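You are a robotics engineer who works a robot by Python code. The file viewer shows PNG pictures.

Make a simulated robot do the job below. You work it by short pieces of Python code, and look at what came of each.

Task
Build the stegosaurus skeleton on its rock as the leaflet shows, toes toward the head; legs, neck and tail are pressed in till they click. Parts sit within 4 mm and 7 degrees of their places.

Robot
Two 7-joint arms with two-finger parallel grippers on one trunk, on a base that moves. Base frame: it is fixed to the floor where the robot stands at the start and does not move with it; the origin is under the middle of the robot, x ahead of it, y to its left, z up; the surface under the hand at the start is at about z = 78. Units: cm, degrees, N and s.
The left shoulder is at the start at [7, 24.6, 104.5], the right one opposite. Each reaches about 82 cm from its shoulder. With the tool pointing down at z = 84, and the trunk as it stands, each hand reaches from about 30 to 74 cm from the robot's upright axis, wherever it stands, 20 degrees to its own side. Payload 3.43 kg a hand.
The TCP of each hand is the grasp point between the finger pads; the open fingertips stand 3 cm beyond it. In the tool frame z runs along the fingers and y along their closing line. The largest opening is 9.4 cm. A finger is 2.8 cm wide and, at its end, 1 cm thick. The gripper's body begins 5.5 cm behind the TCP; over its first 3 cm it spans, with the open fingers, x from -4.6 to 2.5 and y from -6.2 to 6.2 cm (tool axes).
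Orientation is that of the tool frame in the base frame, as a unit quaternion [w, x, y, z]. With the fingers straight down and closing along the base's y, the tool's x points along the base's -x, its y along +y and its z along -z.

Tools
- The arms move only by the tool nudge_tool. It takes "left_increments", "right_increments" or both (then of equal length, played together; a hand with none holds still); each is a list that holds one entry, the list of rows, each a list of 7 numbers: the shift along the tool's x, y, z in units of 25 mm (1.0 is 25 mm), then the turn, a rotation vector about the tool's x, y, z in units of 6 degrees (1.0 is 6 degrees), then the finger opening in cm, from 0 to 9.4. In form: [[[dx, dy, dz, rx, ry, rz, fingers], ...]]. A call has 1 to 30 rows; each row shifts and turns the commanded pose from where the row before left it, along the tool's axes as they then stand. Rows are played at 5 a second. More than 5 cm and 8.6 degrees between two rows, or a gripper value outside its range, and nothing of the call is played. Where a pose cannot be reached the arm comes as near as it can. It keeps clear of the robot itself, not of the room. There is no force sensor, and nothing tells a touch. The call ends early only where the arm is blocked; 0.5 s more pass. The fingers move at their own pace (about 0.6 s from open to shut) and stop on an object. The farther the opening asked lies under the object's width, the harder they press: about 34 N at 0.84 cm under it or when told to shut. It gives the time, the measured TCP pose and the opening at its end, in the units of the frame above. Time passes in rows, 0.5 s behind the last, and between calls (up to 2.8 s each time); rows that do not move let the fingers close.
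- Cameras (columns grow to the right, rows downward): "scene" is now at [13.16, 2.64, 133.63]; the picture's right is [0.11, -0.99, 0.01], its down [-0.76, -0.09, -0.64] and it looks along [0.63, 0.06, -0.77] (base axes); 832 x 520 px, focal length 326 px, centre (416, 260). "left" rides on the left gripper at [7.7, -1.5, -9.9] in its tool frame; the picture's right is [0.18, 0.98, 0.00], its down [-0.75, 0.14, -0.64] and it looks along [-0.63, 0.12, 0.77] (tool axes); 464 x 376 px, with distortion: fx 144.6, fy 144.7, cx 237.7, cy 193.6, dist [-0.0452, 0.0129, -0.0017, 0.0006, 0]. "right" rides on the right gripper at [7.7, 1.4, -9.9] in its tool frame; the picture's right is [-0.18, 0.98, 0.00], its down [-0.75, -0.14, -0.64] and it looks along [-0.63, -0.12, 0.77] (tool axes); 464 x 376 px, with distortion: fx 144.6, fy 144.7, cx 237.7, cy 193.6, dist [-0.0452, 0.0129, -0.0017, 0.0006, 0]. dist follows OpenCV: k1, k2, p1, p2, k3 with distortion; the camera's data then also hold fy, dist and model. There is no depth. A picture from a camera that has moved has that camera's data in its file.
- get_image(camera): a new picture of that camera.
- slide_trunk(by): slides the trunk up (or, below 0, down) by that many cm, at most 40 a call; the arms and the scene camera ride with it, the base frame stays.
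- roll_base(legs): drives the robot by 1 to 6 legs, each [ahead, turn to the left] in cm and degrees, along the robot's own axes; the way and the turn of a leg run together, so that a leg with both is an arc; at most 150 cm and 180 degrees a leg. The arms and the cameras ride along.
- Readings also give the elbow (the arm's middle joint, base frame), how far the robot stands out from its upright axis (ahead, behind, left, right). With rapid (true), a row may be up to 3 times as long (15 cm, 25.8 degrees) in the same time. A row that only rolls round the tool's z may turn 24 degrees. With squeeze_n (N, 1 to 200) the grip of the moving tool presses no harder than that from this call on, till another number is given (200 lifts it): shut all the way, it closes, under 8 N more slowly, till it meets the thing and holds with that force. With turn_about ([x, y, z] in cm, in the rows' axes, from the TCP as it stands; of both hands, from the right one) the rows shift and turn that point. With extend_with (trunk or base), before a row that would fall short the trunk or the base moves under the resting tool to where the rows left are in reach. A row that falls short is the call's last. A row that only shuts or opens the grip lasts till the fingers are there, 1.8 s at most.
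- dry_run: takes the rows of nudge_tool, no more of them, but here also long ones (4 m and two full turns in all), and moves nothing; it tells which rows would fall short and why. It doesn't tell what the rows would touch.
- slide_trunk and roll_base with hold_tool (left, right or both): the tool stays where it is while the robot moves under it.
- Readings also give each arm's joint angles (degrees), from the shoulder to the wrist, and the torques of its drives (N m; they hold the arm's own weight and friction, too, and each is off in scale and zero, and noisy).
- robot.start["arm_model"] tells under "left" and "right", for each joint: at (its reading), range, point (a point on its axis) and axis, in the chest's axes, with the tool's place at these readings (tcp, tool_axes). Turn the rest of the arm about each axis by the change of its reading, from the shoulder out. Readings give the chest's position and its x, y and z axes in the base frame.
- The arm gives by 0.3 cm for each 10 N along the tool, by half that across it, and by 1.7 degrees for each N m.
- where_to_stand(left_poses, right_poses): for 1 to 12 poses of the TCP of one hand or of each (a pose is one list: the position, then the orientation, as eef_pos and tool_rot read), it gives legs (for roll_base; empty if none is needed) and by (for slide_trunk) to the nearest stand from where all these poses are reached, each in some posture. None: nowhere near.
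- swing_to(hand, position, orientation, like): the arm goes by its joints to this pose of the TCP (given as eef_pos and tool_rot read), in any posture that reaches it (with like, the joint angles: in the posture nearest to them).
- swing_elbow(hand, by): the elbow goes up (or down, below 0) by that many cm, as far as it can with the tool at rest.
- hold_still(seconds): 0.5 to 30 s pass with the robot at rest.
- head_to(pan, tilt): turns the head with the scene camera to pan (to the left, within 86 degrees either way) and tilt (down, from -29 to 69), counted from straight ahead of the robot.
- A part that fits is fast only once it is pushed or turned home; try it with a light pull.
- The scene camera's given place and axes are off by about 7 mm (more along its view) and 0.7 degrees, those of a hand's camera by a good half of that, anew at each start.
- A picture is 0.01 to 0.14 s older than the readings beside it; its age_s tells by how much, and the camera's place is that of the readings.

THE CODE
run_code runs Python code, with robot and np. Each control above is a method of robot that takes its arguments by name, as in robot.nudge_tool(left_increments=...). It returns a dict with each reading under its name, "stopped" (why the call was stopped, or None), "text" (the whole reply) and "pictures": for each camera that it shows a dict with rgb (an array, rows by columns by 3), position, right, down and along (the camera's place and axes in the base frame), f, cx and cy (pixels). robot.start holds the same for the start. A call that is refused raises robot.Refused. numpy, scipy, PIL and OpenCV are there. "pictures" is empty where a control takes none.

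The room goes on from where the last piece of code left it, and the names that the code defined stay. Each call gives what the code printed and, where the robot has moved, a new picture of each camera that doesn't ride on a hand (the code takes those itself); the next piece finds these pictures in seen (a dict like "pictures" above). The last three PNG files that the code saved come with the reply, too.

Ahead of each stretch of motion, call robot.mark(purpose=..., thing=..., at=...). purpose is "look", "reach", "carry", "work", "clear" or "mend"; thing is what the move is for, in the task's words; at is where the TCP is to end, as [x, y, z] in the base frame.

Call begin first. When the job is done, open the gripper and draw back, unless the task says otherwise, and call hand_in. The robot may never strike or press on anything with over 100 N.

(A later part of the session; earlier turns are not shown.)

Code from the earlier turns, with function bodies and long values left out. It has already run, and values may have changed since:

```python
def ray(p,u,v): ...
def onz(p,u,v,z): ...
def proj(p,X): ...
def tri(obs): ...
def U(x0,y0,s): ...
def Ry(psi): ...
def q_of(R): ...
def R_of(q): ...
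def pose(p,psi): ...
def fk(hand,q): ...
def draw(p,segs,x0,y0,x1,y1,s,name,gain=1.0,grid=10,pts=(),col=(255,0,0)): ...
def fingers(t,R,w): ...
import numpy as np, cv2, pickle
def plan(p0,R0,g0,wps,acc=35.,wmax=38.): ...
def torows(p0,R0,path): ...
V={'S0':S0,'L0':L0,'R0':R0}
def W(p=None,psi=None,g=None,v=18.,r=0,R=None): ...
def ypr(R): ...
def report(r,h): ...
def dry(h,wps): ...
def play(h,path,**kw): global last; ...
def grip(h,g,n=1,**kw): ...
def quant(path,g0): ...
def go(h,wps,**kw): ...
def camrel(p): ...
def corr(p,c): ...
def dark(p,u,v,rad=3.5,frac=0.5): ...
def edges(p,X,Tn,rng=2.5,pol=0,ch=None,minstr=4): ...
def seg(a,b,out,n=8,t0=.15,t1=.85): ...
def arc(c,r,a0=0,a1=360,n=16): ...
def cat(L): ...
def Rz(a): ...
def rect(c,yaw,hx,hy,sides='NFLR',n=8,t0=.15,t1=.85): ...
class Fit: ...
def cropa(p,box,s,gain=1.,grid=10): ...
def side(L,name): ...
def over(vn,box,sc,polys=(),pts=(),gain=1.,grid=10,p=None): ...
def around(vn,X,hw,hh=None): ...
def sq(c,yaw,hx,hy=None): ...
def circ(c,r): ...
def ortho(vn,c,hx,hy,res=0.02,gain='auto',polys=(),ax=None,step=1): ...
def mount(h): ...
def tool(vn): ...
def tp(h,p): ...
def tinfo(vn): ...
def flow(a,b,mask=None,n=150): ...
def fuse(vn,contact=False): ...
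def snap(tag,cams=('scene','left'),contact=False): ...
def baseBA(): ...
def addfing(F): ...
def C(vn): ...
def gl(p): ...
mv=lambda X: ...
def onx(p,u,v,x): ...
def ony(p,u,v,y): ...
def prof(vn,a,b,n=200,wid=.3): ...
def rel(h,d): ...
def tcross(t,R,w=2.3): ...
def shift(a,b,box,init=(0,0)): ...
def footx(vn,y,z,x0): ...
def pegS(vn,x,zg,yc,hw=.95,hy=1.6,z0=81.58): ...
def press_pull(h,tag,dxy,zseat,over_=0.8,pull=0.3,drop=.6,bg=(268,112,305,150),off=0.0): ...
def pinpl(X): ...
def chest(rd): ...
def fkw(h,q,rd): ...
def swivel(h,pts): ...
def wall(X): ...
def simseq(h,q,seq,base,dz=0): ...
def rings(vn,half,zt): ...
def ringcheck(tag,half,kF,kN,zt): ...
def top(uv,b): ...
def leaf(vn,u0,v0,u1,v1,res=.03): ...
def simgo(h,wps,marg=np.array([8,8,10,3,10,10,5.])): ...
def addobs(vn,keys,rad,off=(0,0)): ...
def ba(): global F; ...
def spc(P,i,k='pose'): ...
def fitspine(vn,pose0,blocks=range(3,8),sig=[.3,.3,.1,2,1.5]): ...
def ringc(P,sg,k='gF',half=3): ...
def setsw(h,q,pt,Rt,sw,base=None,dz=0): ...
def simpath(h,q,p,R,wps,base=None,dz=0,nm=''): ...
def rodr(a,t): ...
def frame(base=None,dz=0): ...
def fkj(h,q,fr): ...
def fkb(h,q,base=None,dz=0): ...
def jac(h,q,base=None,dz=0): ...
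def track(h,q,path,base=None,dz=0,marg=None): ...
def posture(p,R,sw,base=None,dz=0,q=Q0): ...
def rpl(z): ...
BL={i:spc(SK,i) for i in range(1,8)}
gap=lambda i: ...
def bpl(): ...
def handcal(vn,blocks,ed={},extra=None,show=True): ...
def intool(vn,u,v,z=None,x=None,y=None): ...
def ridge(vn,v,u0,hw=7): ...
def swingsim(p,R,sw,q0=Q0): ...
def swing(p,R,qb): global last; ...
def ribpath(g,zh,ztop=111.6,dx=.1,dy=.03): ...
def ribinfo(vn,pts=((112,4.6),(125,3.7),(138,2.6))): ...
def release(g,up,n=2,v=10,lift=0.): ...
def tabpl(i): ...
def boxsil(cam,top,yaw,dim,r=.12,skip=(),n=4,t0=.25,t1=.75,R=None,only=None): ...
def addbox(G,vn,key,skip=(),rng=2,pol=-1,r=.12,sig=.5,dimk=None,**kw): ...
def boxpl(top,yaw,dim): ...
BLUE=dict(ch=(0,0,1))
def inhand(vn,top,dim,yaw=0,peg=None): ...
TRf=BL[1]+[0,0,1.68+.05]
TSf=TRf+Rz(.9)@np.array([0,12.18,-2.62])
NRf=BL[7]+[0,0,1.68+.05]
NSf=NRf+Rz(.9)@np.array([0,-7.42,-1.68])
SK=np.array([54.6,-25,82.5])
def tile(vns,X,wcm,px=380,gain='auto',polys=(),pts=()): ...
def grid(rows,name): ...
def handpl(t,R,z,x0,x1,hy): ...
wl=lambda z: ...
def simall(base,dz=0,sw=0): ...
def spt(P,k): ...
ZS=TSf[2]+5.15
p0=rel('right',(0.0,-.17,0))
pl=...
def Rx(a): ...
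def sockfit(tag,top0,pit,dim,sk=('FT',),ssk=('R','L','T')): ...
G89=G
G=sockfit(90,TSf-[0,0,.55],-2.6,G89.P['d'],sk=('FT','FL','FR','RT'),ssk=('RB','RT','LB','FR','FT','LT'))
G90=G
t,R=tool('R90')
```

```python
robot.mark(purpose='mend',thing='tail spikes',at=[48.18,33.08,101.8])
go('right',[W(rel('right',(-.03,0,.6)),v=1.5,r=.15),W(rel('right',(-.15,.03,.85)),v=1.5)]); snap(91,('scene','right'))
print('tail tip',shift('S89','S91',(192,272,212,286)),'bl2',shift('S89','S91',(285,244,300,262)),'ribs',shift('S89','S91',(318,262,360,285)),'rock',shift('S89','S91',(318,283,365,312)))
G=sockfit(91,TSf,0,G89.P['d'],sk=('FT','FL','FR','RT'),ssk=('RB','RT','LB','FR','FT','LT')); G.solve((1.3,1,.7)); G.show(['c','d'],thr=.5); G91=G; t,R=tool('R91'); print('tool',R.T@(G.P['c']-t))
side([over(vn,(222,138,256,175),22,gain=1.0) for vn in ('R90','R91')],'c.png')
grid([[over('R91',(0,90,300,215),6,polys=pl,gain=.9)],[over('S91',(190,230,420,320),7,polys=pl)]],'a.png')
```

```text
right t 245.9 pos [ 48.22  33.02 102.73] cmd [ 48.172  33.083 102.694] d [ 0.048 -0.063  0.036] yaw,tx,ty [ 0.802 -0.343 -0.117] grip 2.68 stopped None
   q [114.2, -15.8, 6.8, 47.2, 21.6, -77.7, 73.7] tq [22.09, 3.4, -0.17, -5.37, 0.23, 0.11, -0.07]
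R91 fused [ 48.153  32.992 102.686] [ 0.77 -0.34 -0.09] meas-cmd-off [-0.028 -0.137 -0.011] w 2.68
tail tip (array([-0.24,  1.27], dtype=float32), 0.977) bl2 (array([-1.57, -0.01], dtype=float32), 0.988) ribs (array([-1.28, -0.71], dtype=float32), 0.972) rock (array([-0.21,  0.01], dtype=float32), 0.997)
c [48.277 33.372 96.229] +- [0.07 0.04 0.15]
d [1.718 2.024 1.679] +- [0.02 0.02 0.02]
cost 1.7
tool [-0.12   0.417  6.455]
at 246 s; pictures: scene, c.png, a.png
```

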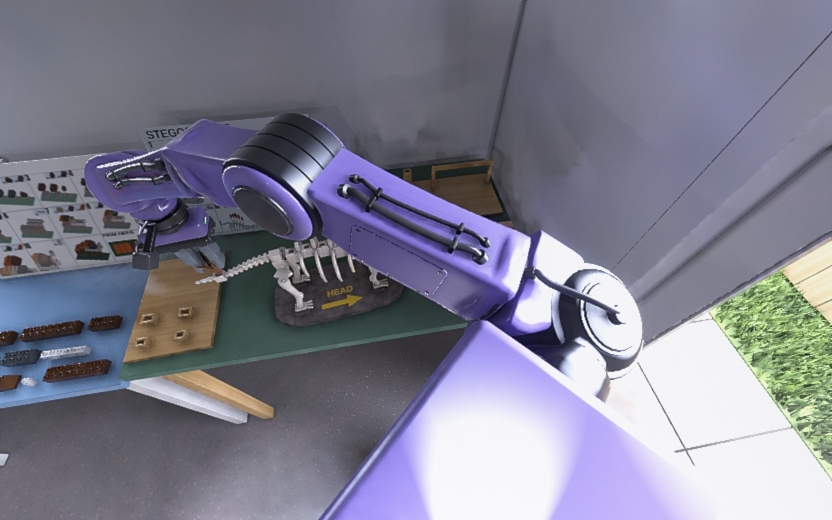

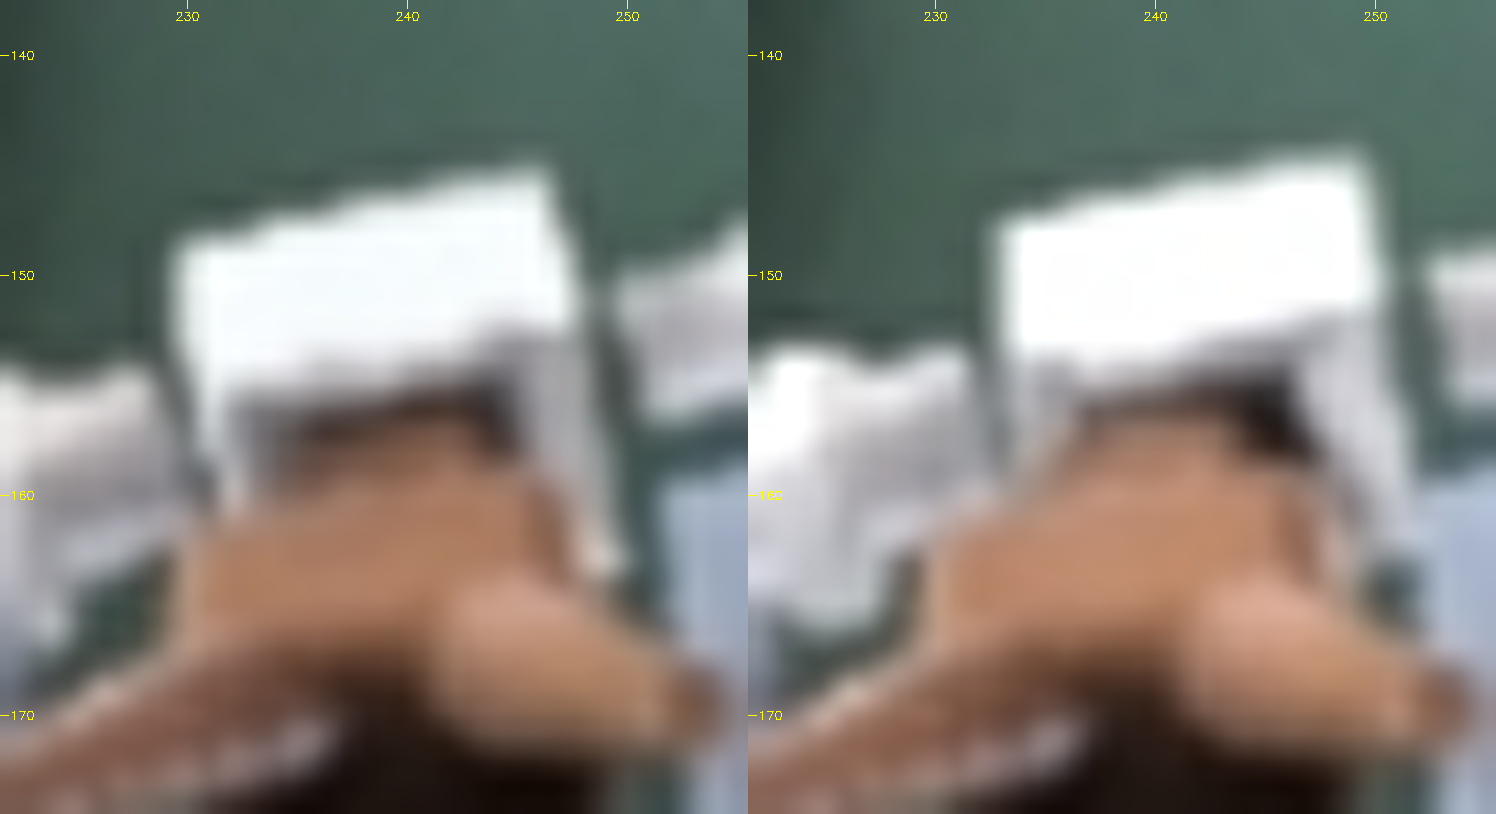

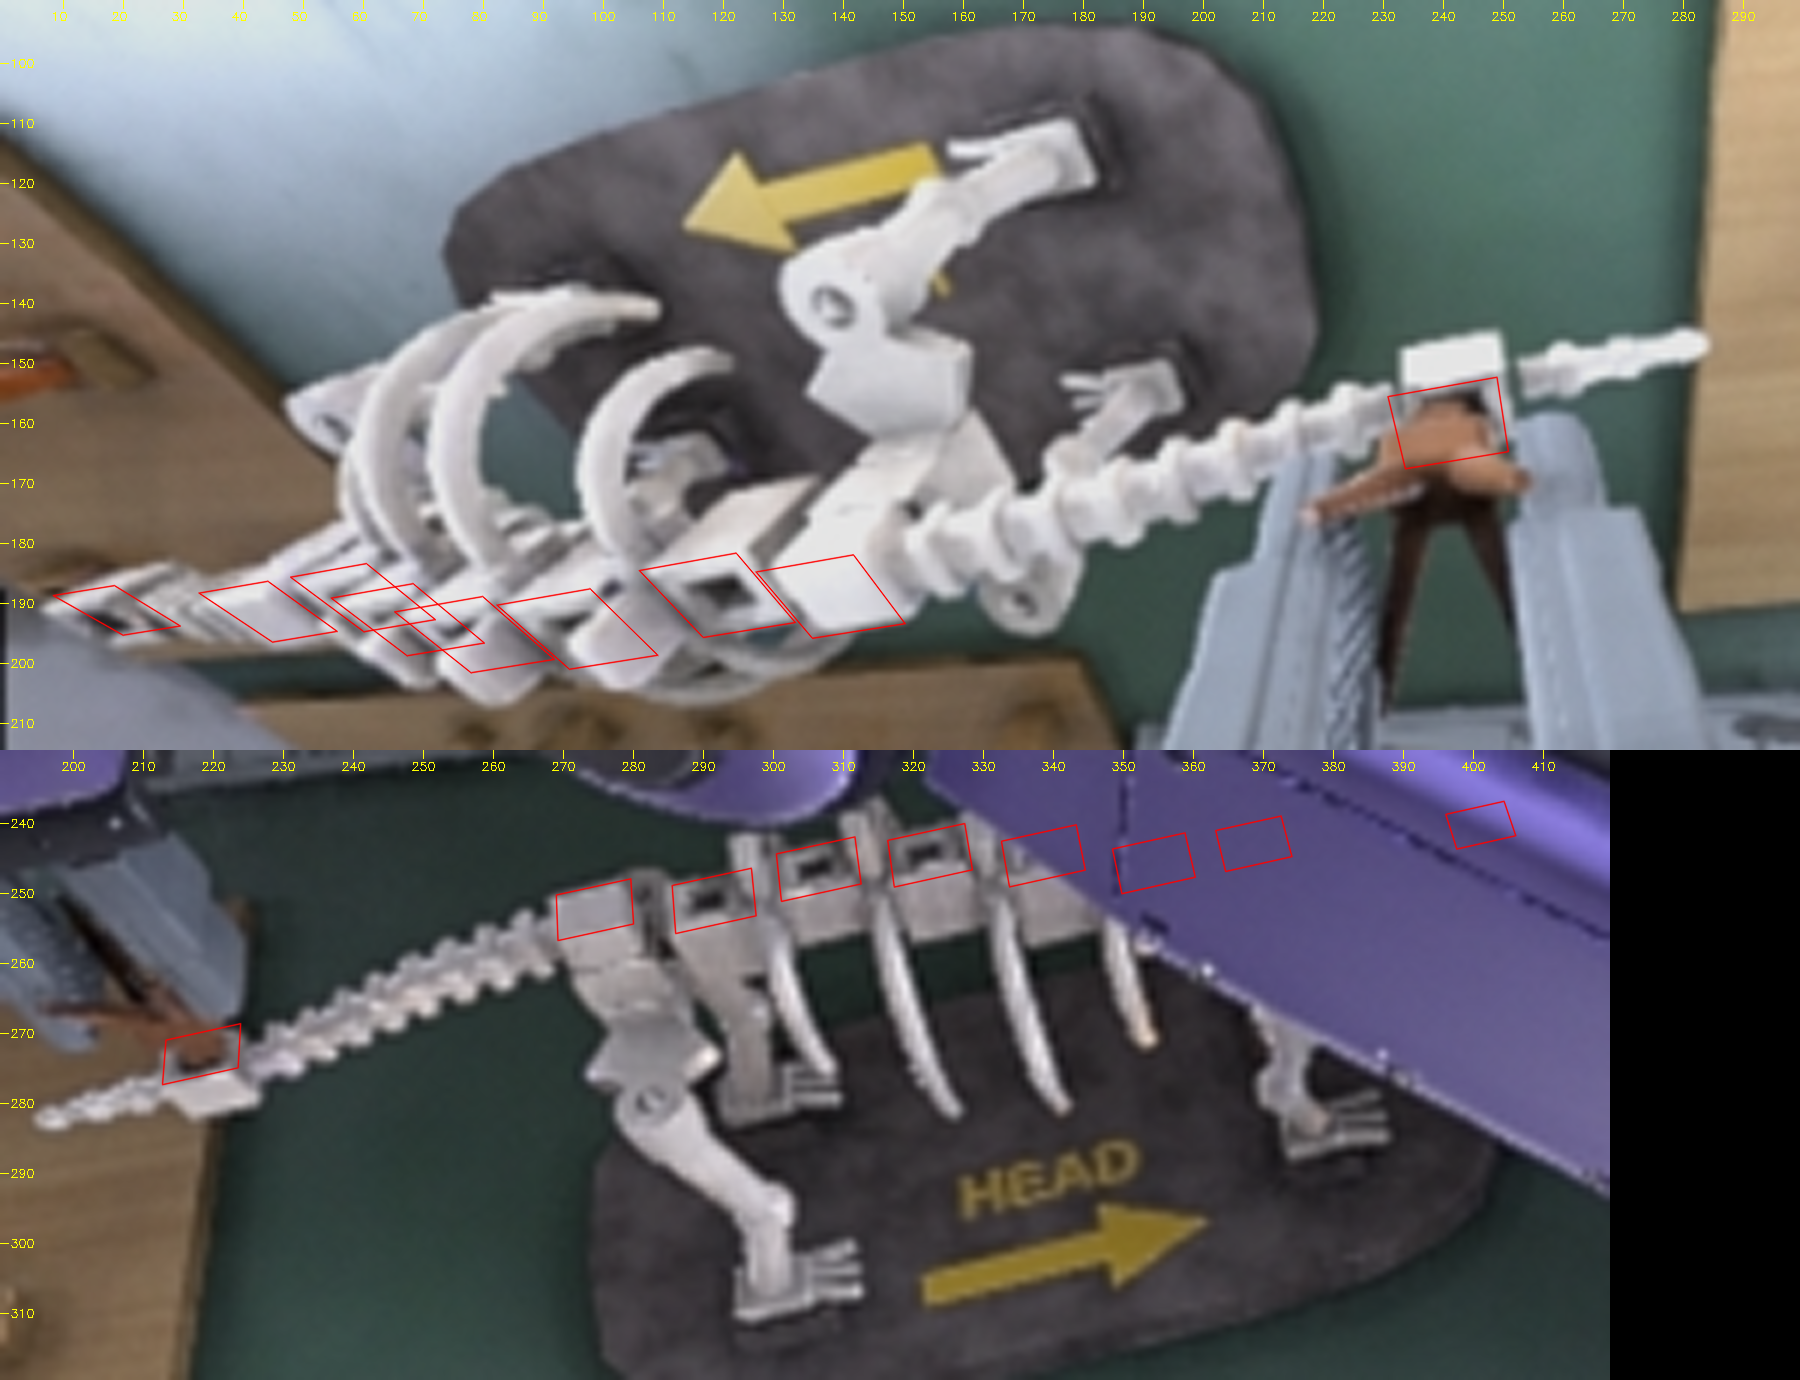

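```python
go('right',[W(rel('right',(0,0,.35)),v=1.5,r=.15),W(rel('right',(0,.2,.7)),v=1.5)]); snap(92,('scene','right'))
print('tail tip',shift('S89','S92',(192,272,212,286)),'bl2',shift('S89','S92',(285,244,300,262)),'ribs',shift('S89','S92',(318,262,360,285)),'rock',shift('S89','S92',(318,283,365,312)))
G=sockfit(92,G91.P['c'],0,G89.P['d'],sk=('FT','FL','FR','RT'),ssk=('RB','RT','LB','FR','FT','LT')); G.solve((1.3,1,.7)); G.show(['c','d'],thr=.5); G92=G; t,R=tool('R92'); print('tool',R.T@(G.P['c']-t))
side([over(vn,(222,138,256,175),22,gain=1.0) for vn in ('R91','R92')],'c.png')
grid([[over('R92',(0,90,300,215),6,polys=pl,gain=.9)],[over('S92',(190,230,420,320),7,polys=pl)]],'a.png')
```

```text
right t 247.0 pos [ 48.2   33.22 103.47] cmd [ 48.172  33.283 103.394] d [ 0.028 -0.063  0.076] yaw,tx,ty [ 0.802 -0.229 -0.002] grip 2.68 stopped None
   q [114.6, -15.8, 7.1, 46.7, 22.0, -78.7, 74.2] tq [22.73, 3.89, -0.65, -6.3, 0.08, 0.03, -0.07]
R92 fused [ 48.14   33.259 103.4  ] [ 0.8  -0.21  0.03] meas-cmd-off [-0.048 -0.036  0.009] w 2.68
tail tip (array([-0.78,  0.5 ], dtype=float32), 0.984) bl2 (array([-0.82, -0.07], dtype=float32), 0.983) ribs (array([-0.68, -0.16], dtype=float32), 0.989) rock (array([-0.02, -0.01], dtype=float32), 0.999)
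c [48.313 33.32  96.437] +- [0.07 0.04 0.15]
d [1.718 2.035 1.679] +- [0.02 0.02 0.02]
cost 1.9
tool [-0.178  0.084  6.963]
at 247 s; pictures: scene, c.png, a.png
```

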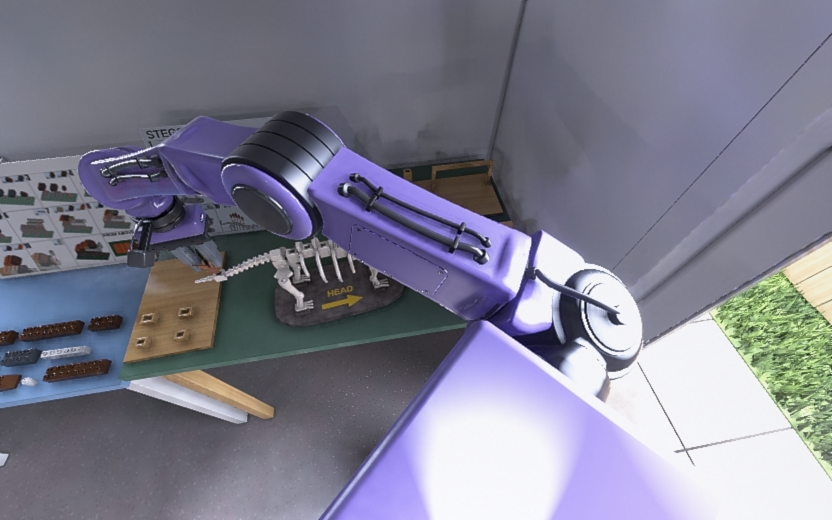

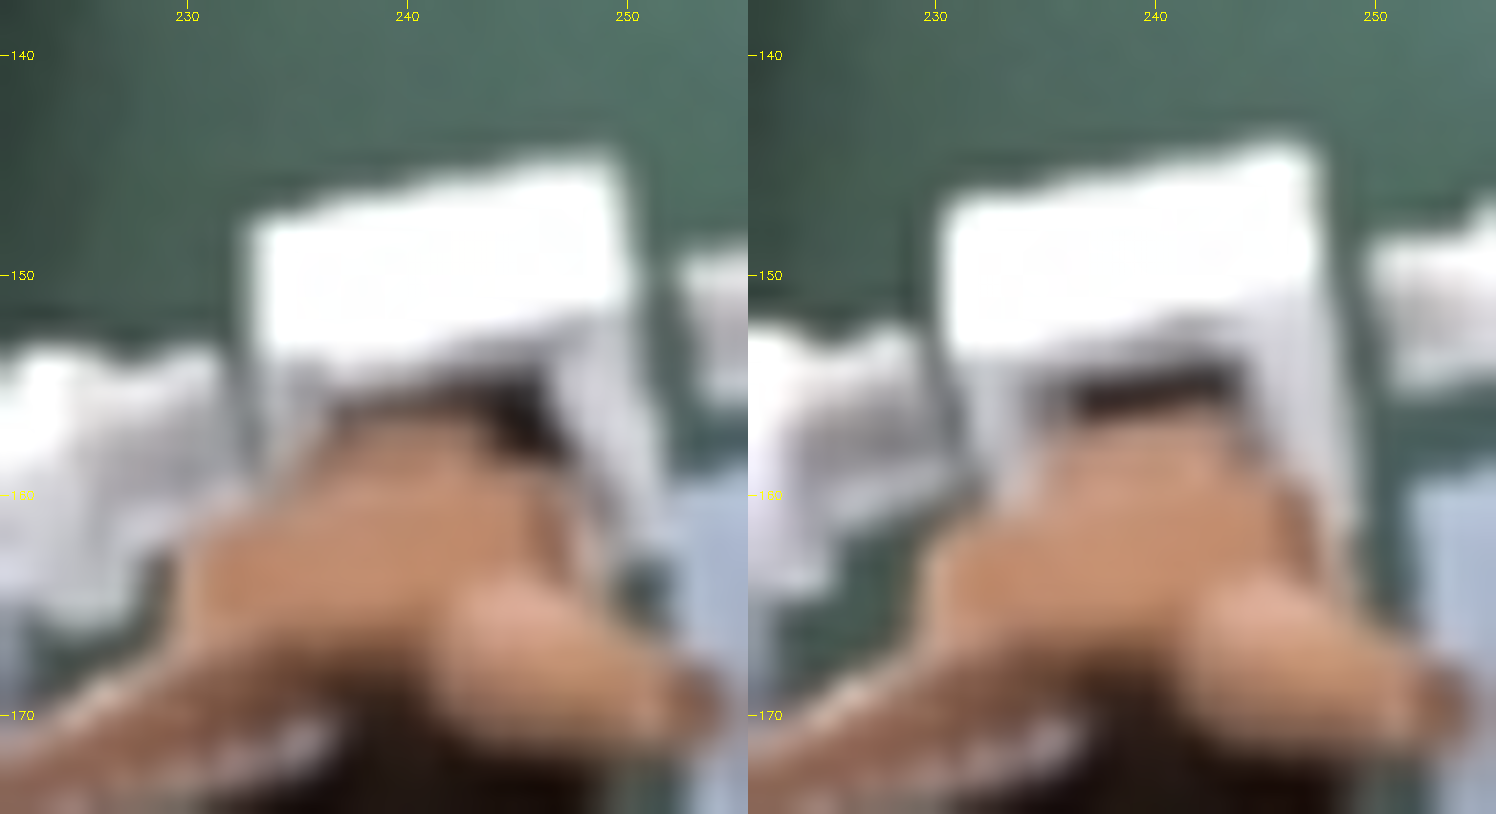

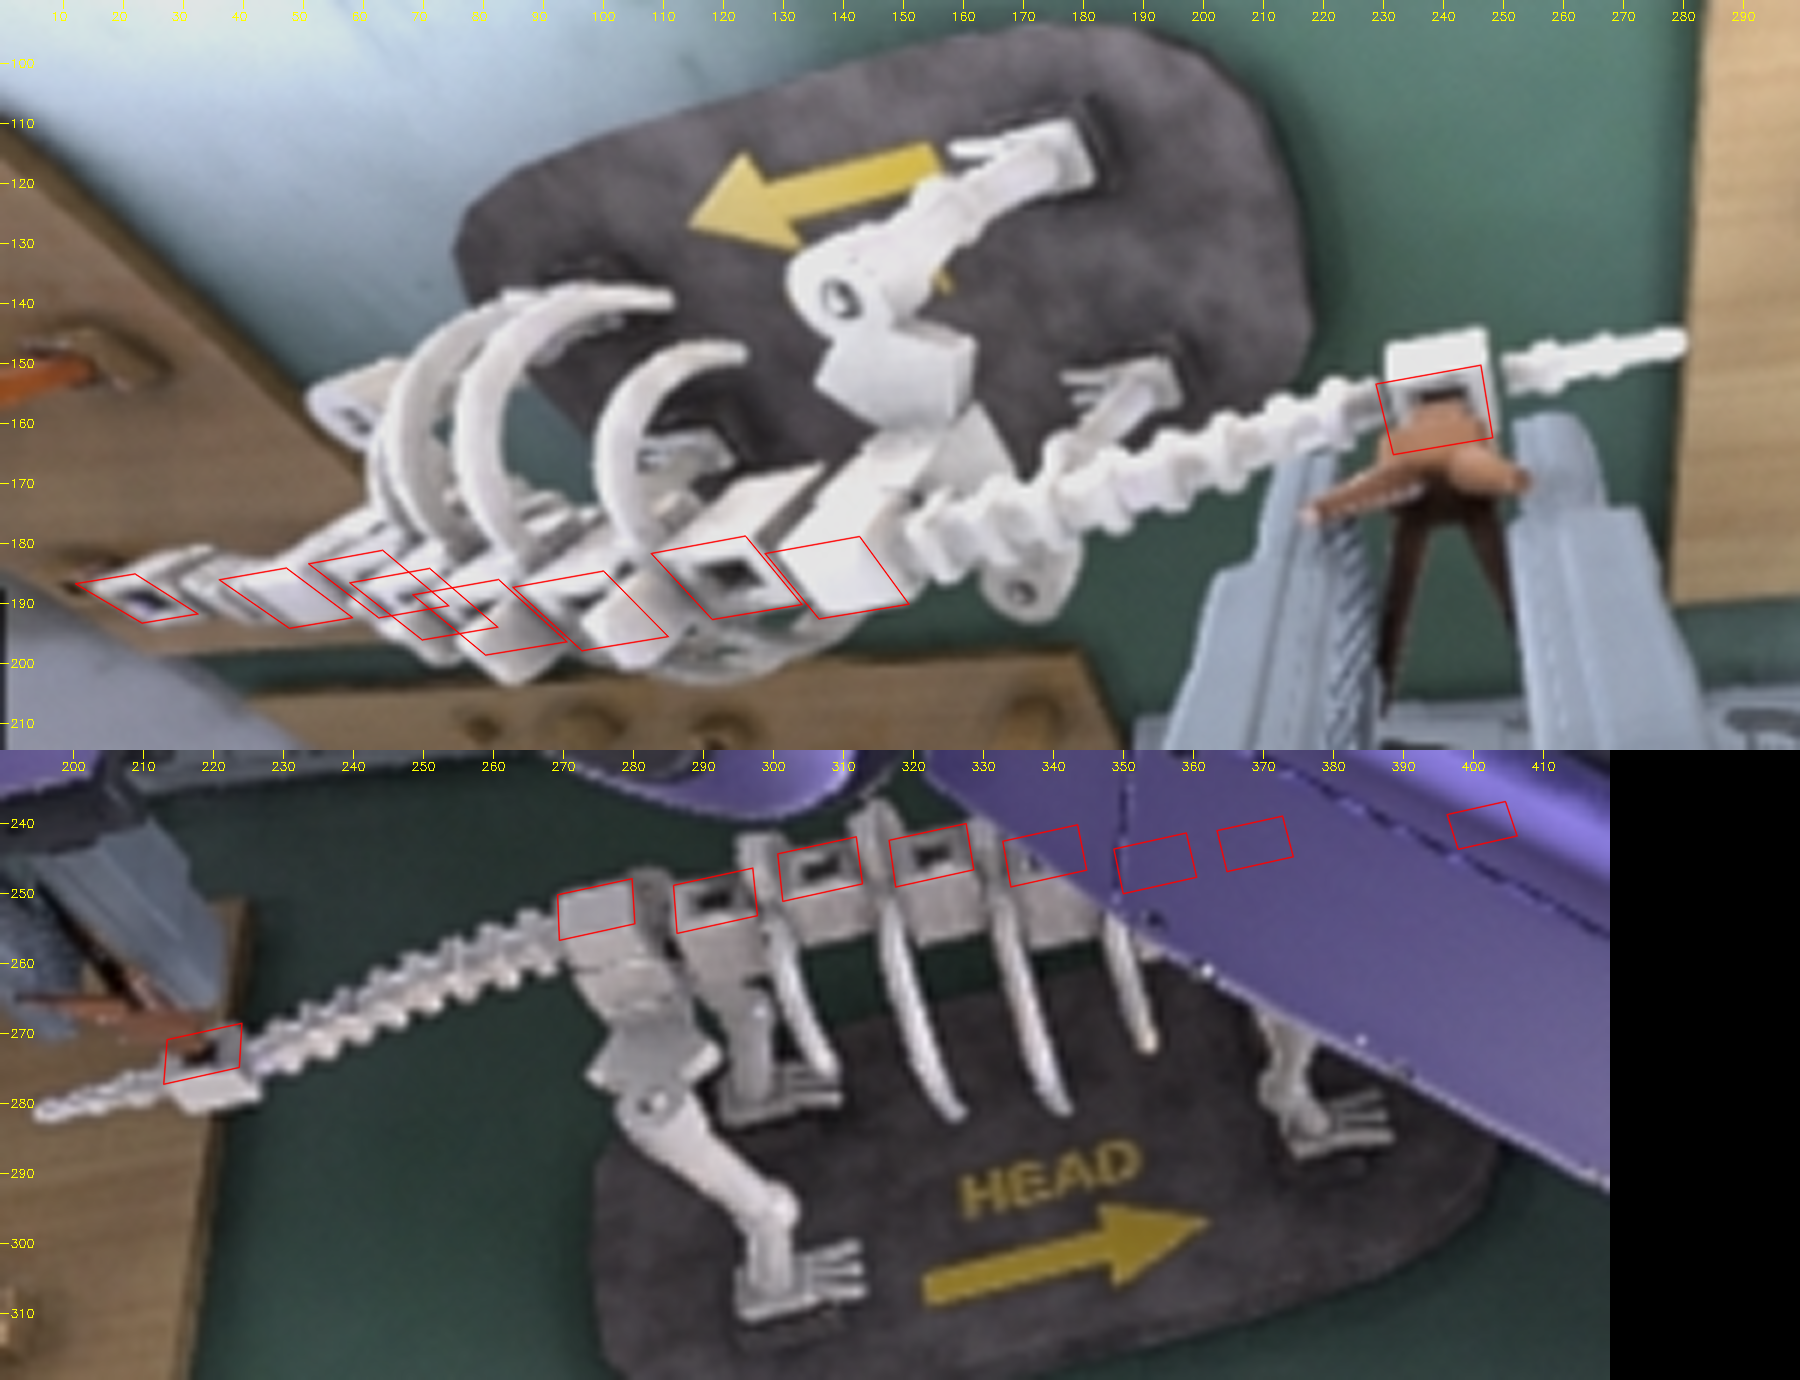

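```python
go('right',[W(rel('right',(.05,.02,-.3)),v=1.5,r=.15),W(rel('right',(.05,.02,-1.2)),v=1.2)]); snap(93,('scene','right'))
print('tail tip',shift('S92','S93',(192,272,212,286)),'bl2',shift('S92','S93',(285,244,300,262)),'ribs',shift('S92','S93',(318,262,360,285)),'rock',shift('S92','S93',(318,283,365,312)))
G=sockfit(93,G92.P['c'],0,G89.P['d'],sk=('FT','FL','FR','RT'),ssk=('RB','RT','LB','FR','FT','LT')); G.solve((1.3,1,.7)); G.show(['c','d'],thr=.5); G93=G; t,R=tool('R93'); print('tool',R.T@(G.P['c']-t))
side([over(vn,(222,138,256,175),22,gain=1.0) for vn in ('R90','R93')],'c.png')
```

```text
right t 248.3 pos [ 48.29  33.19 102.36] cmd [ 48.222  33.303 102.194] d [ 0.068 -0.113  0.166] yaw,tx,ty [ 0.802 -0.228 -0.116] grip 2.68 stopped None
   q [113.1, -16.0, 6.7, 45.9, 21.6, -77.8, 73.9] tq [21.37, 3.01, -0.92, -5.3, -0.06, 0.06, -0.13]
R93 fused [ 48.211  33.231 102.287] [ 0.76 -0.24 -0.1 ] meas-cmd-off [-0.016 -0.108  0.139] w 2.68
tail tip (array([1.3 , 0.78], dtype=float32), 0.987) bl2 (array([-0.72, -0.21], dtype=float32), 0.982) ribs (array([-0.2 , -0.61], dtype=float32), 0.977) rock (array([ 0.01, -0.04], dtype=float32), 0.999)
c [48.266 33.256 96.247] +- [0.07 0.04 0.15]
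d [1.718 2.031 1.679] +- [0.02 0.02 0.02]
cost 1.6
tool [-0.046  0.049  6.04 ]
at 248 s; pictures: scene, c.png
```

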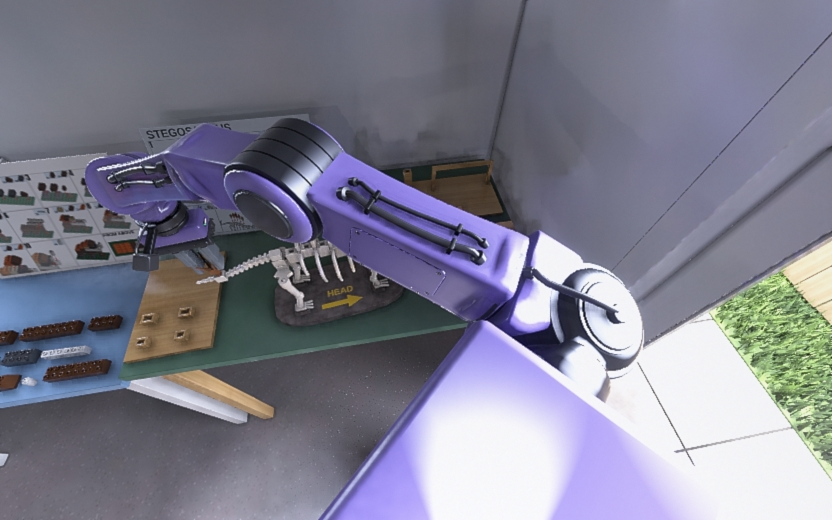

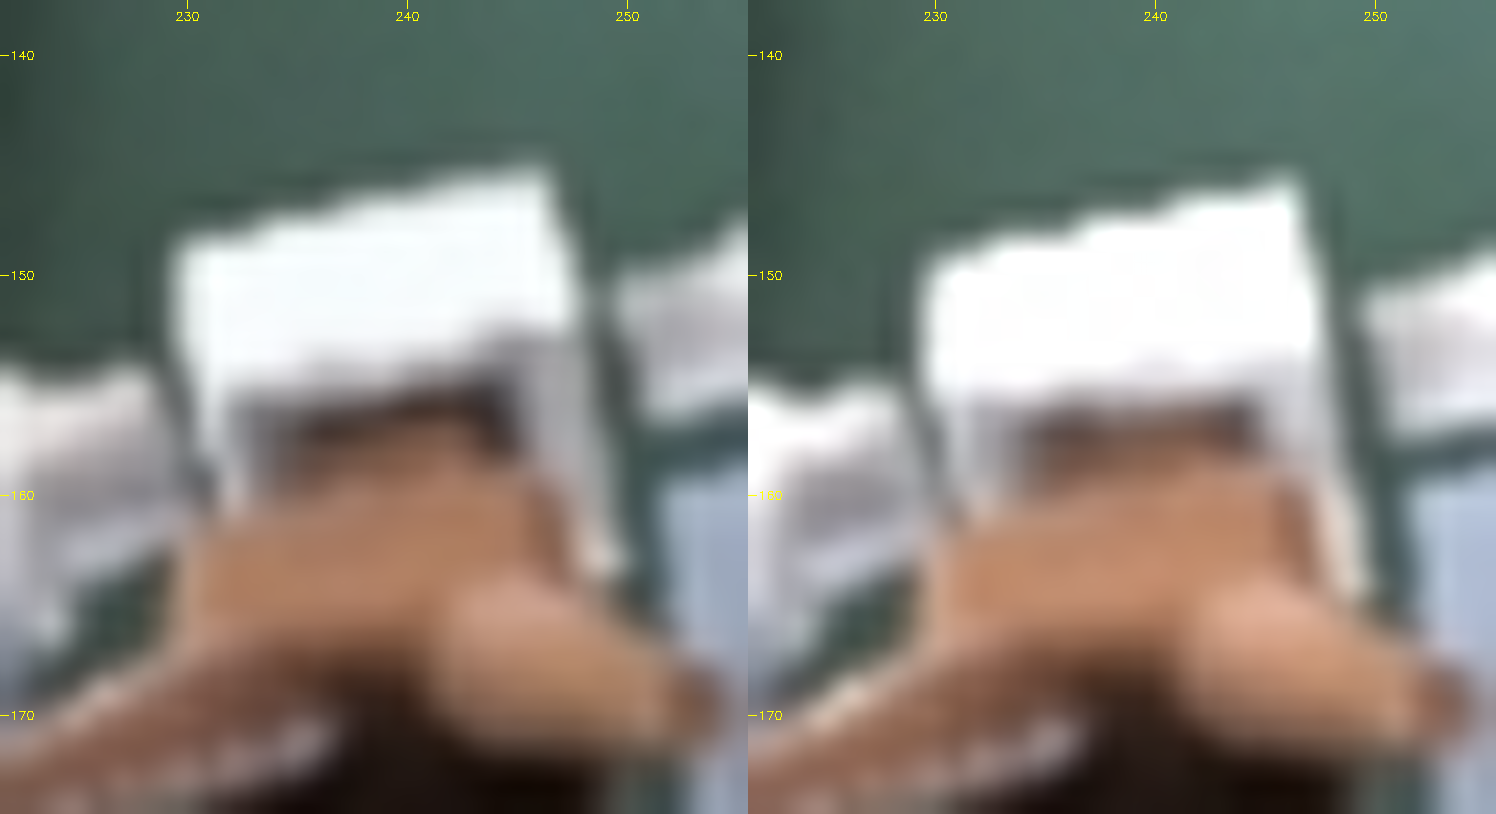

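```python
go('right',[W(rel('right',(-.17,0.02,0)),v=.25)]); snap(94,('scene','right'))
print('tail tip',shift('S92','S94',(192,272,212,286)),'bl2',shift('S92','S94',(285,244,300,262)),'ribs',shift('S92','S94',(318,262,360,285)),'rock',shift('S92','S94',(318,283,365,312)))
G=sockfit(94,G92.P['c'],0,G89.P['d'],sk=('FT','FL','FR','RT'),ssk=('RB','RT','LB','FR','FT','LT')); G.solve((1.3,1,.7)); G.show(['c','d'],thr=.5); G94=G; t,R=tool('R94'); print('tool',R.T@(G.P['c']-t))
side([over(vn,(222,138,256,175),22,gain=1.0) for vn in ('R93','R94')],'c.png')
side([over(vn,(190,255,240,290),14) for vn in ('S93','S94')],'b.png')
```

```text
right t 249.5 pos [ 48.14  33.35 102.28] cmd [ 48.052  33.323 102.194] d [0.088 0.027 0.086] yaw,tx,ty [ 0.802 -0.228 -0.116] grip 2.68 stopped None
   q [113.4, -16.1, 6.7, 46.6, 21.5, -77.3, 73.8] tq [22.94, 2.8, -0.4, -5.68, 0.08, 0.13, -0.14]
R94 fused [ 48.11   33.34  102.229] [ 0.75 -0.23 -0.12] meas-cmd-off [0.087 0.025 0.052] w 2.68
tail tip (array([-0.04,  0.39], dtype=float32), 0.974) bl2 (array([0.05, 0.27], dtype=float32), 0.991) ribs (array([0.11, 0.11], dtype=float32), 0.991) rock (array([-0.  ,  0.03], dtype=float32), 0.999)
c [48.234 33.36  96.524] +- [0.08 0.04 0.15]
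d [1.718 2.034 1.679] +- [0.02 0.02 0.02]
cost 2.9
  ed S94 NL 5 / 5 mean 0.03 rms 0.39
tool [-0.113  0.041  5.704]
at 249 s; pictures: scene, c.png, b.png
```

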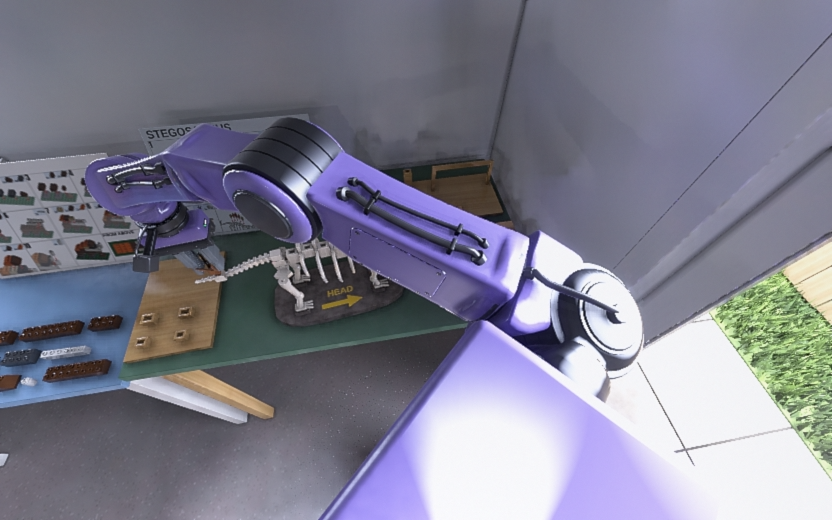

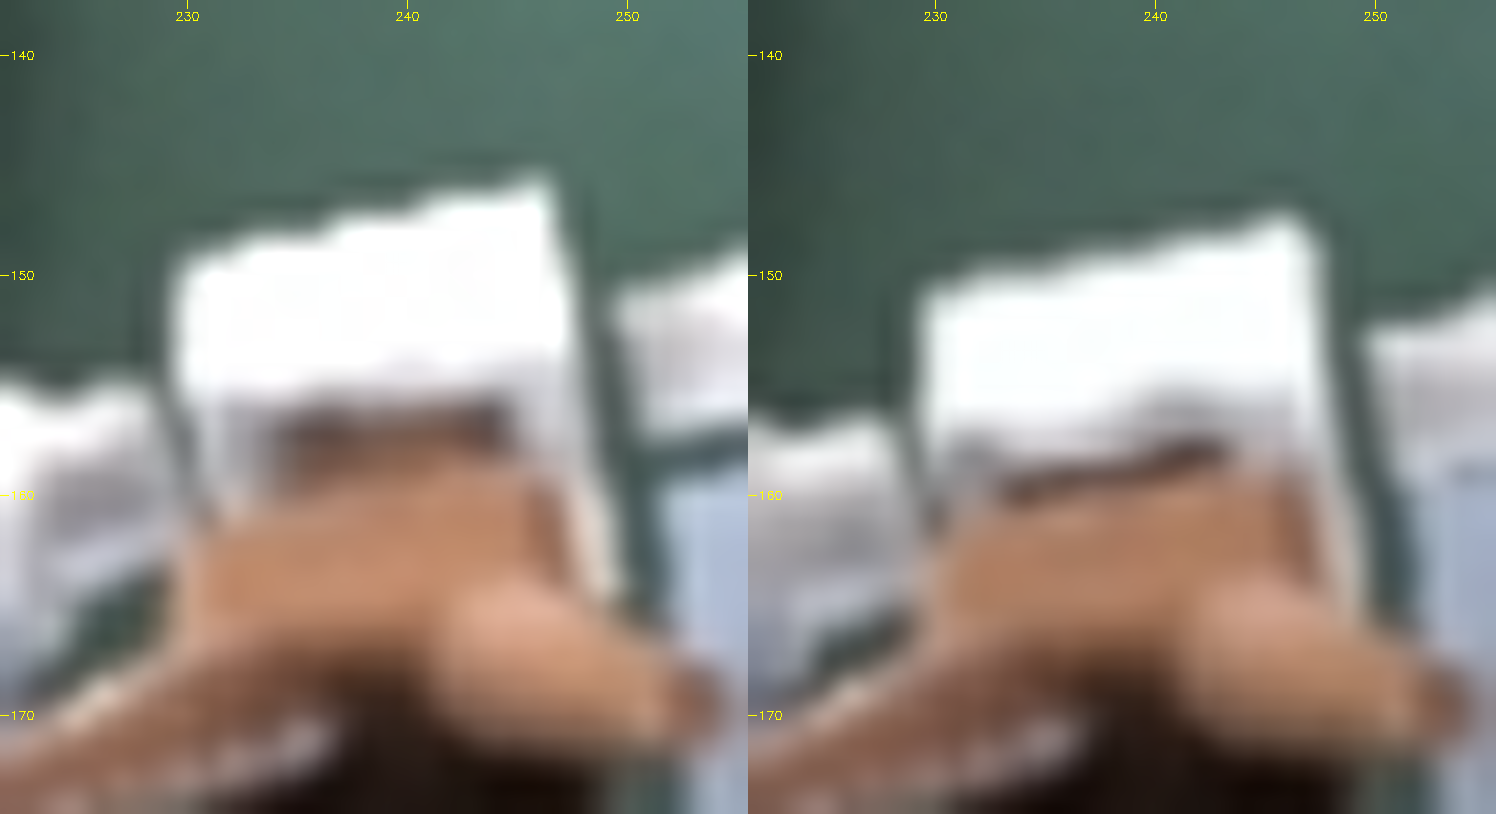

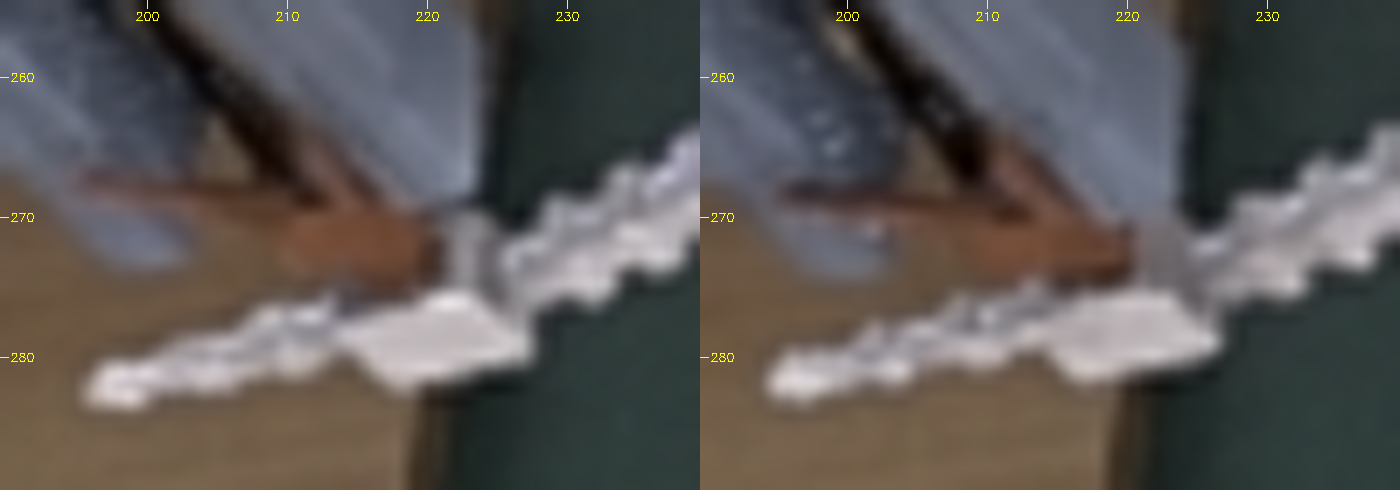

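```python
go('right',[W(rel('right',(.05,0,-.42)),v=1.2)]); snap(95,('scene','right'))
st=shift('S92','S95',(192,272,212,286))[0]; print('tail tip',st)
if abs(st[0])<.7:
    robot.mark(purpose='clear',thing='tail spikes',at=[48.1,33.32,106.8])
    release(4.0,5,3); snap(96,('scene','right'))
    print('tail tip',shift('S92','S96',(192,272,212,286)),'bl2',shift('S92','S96',(285,244,300,262)),'ribs',shift('S92','S96',(318,262,360,285)))
    side([over('R95',(215,135,265,185),14),over('R96',(215,125,265,175),14)],'c.png')
    side([over(vn,(190,250,240,290),14) for vn in ('S95','S96')],'b.png')
```

```text
right t 250.2 pos [ 48.15  33.22 101.73] cmd [ 48.102  33.323 101.774] d [ 0.048 -0.103 -0.044] yaw,tx,ty [ 0.802 -0.344 -0.002] grip 2.68 stopped None
   q [112.5, -16.1, 6.6, 45.8, 21.4, -77.3, 73.8] tq [22.38, 2.7, -0.67, -6.17, 0.04, 0.25, -0.12]
R95 fused [ 48.129  33.309 101.726] [ 0.73 -0.27 -0.  ] meas-cmd-off [ 0.041 -0.021 -0.072] w 2.68
tail tip [0.06 0.34]
right t 252.3 pos [ 48.16  33.37 106.83] cmd [ 48.102  33.323 106.774] d [0.058 0.047 0.056] yaw,tx,ty [ 0.688 -0.344 -0.002] grip 3.99 stopped None
   q [117.6, -15.5, 8.1, 46.1, 23.5, -83.2, 76.1] tq [22.97, 4.22, -0.3, -5.86, 0.12, 0.16, -0.1]
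R96 fused [ 48.078  33.378 106.776] [ 0.68 -0.35  0.01] meas-cmd-off [-0.036  0.082  0.004] w 3.99
tail tip (array([0.1 , 0.17], dtype=float32), 0.993) bl2 (array([0.01, 0.26], dtype=float32), 0.99) ribs (array([ 0.01, -0.06], dtype=float32), 0.997)
at 252 s; pictures: scene, c.png, b.png
```

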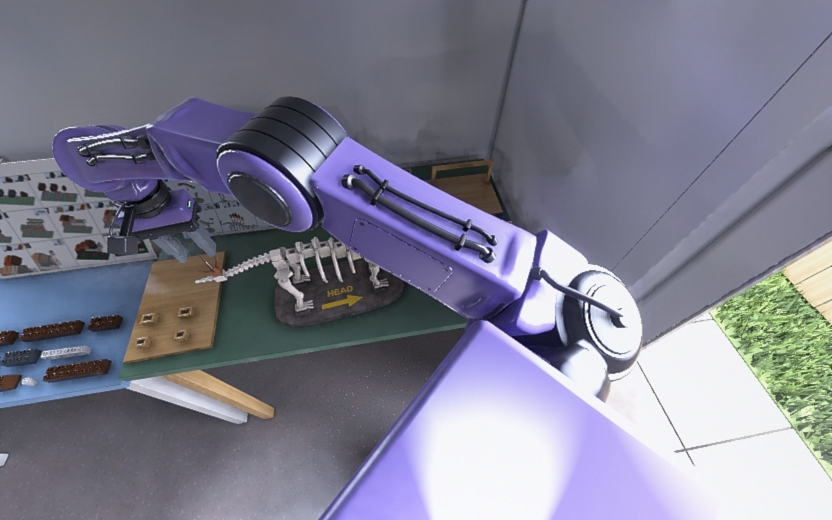

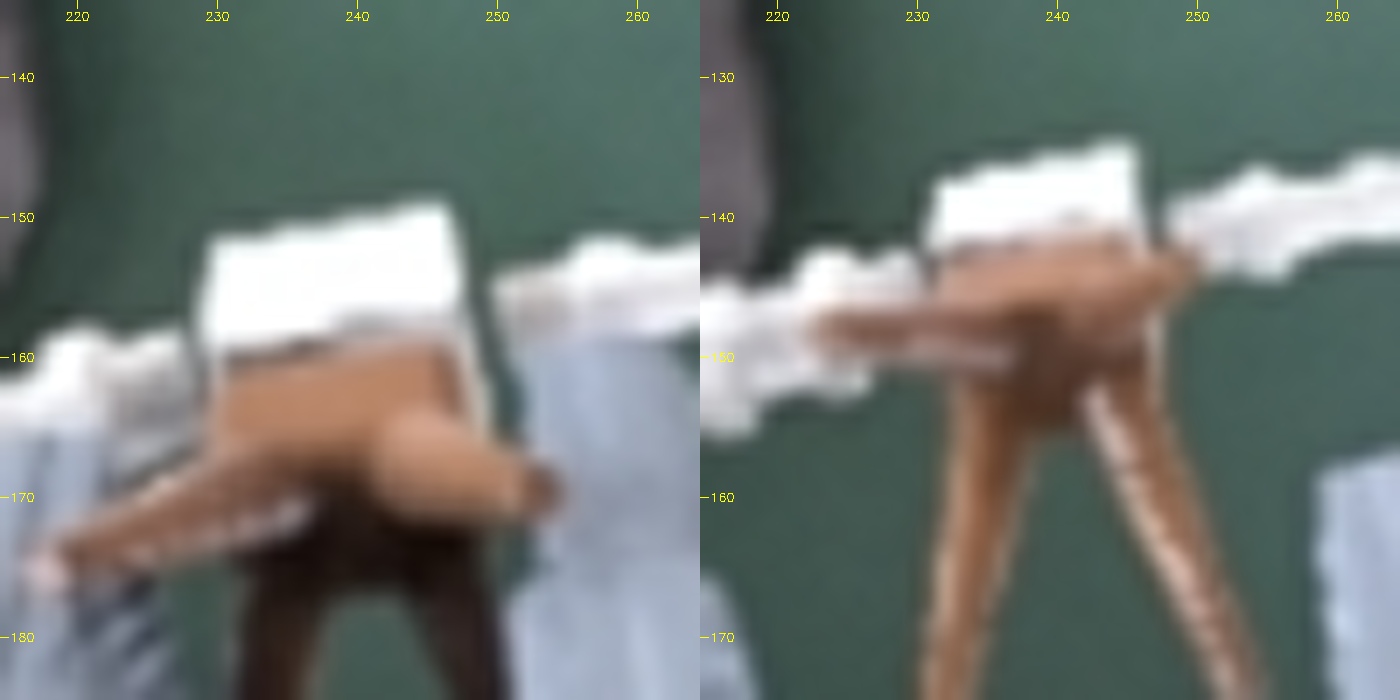

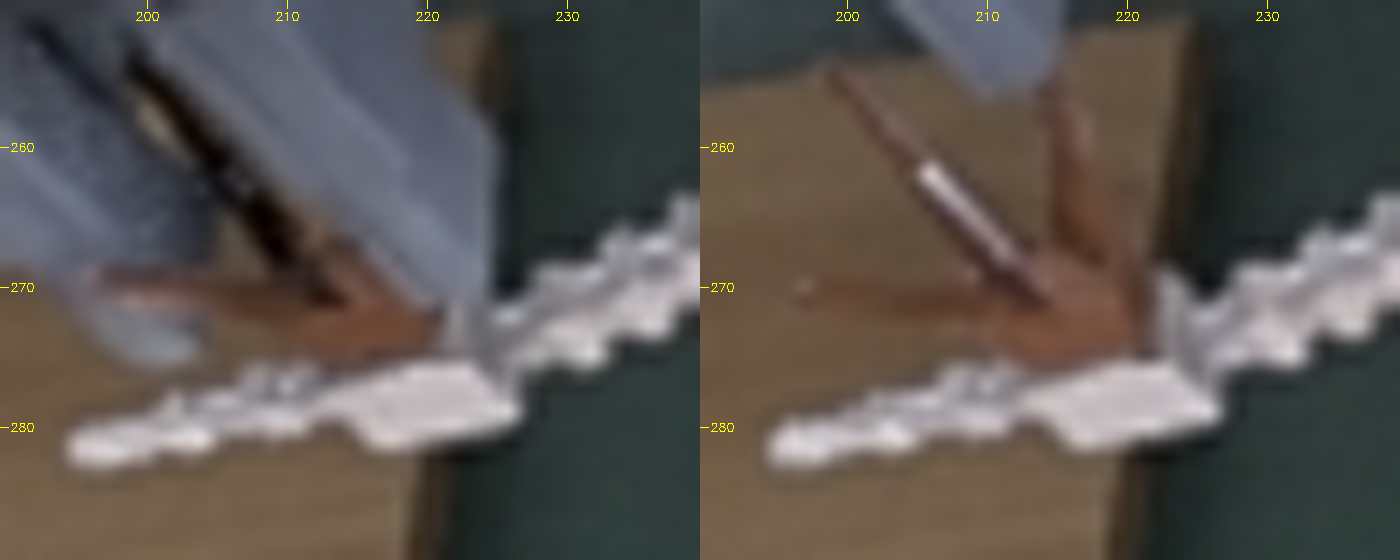

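```python
SKp=np.array([54.9,-23.2,80.55]); pl_=boxpl(SKp,-5.6,(1.9,2.3,1.45))
grid([tile(['R85','R86','R77'],SK+[0,0,-.5],4.2,px=560),tile(['R78','R84','S88'],SK+[0,0,-.5],4.2,px=560)],'a.png')
```

```text
at 252 s; pictures: a.png
```

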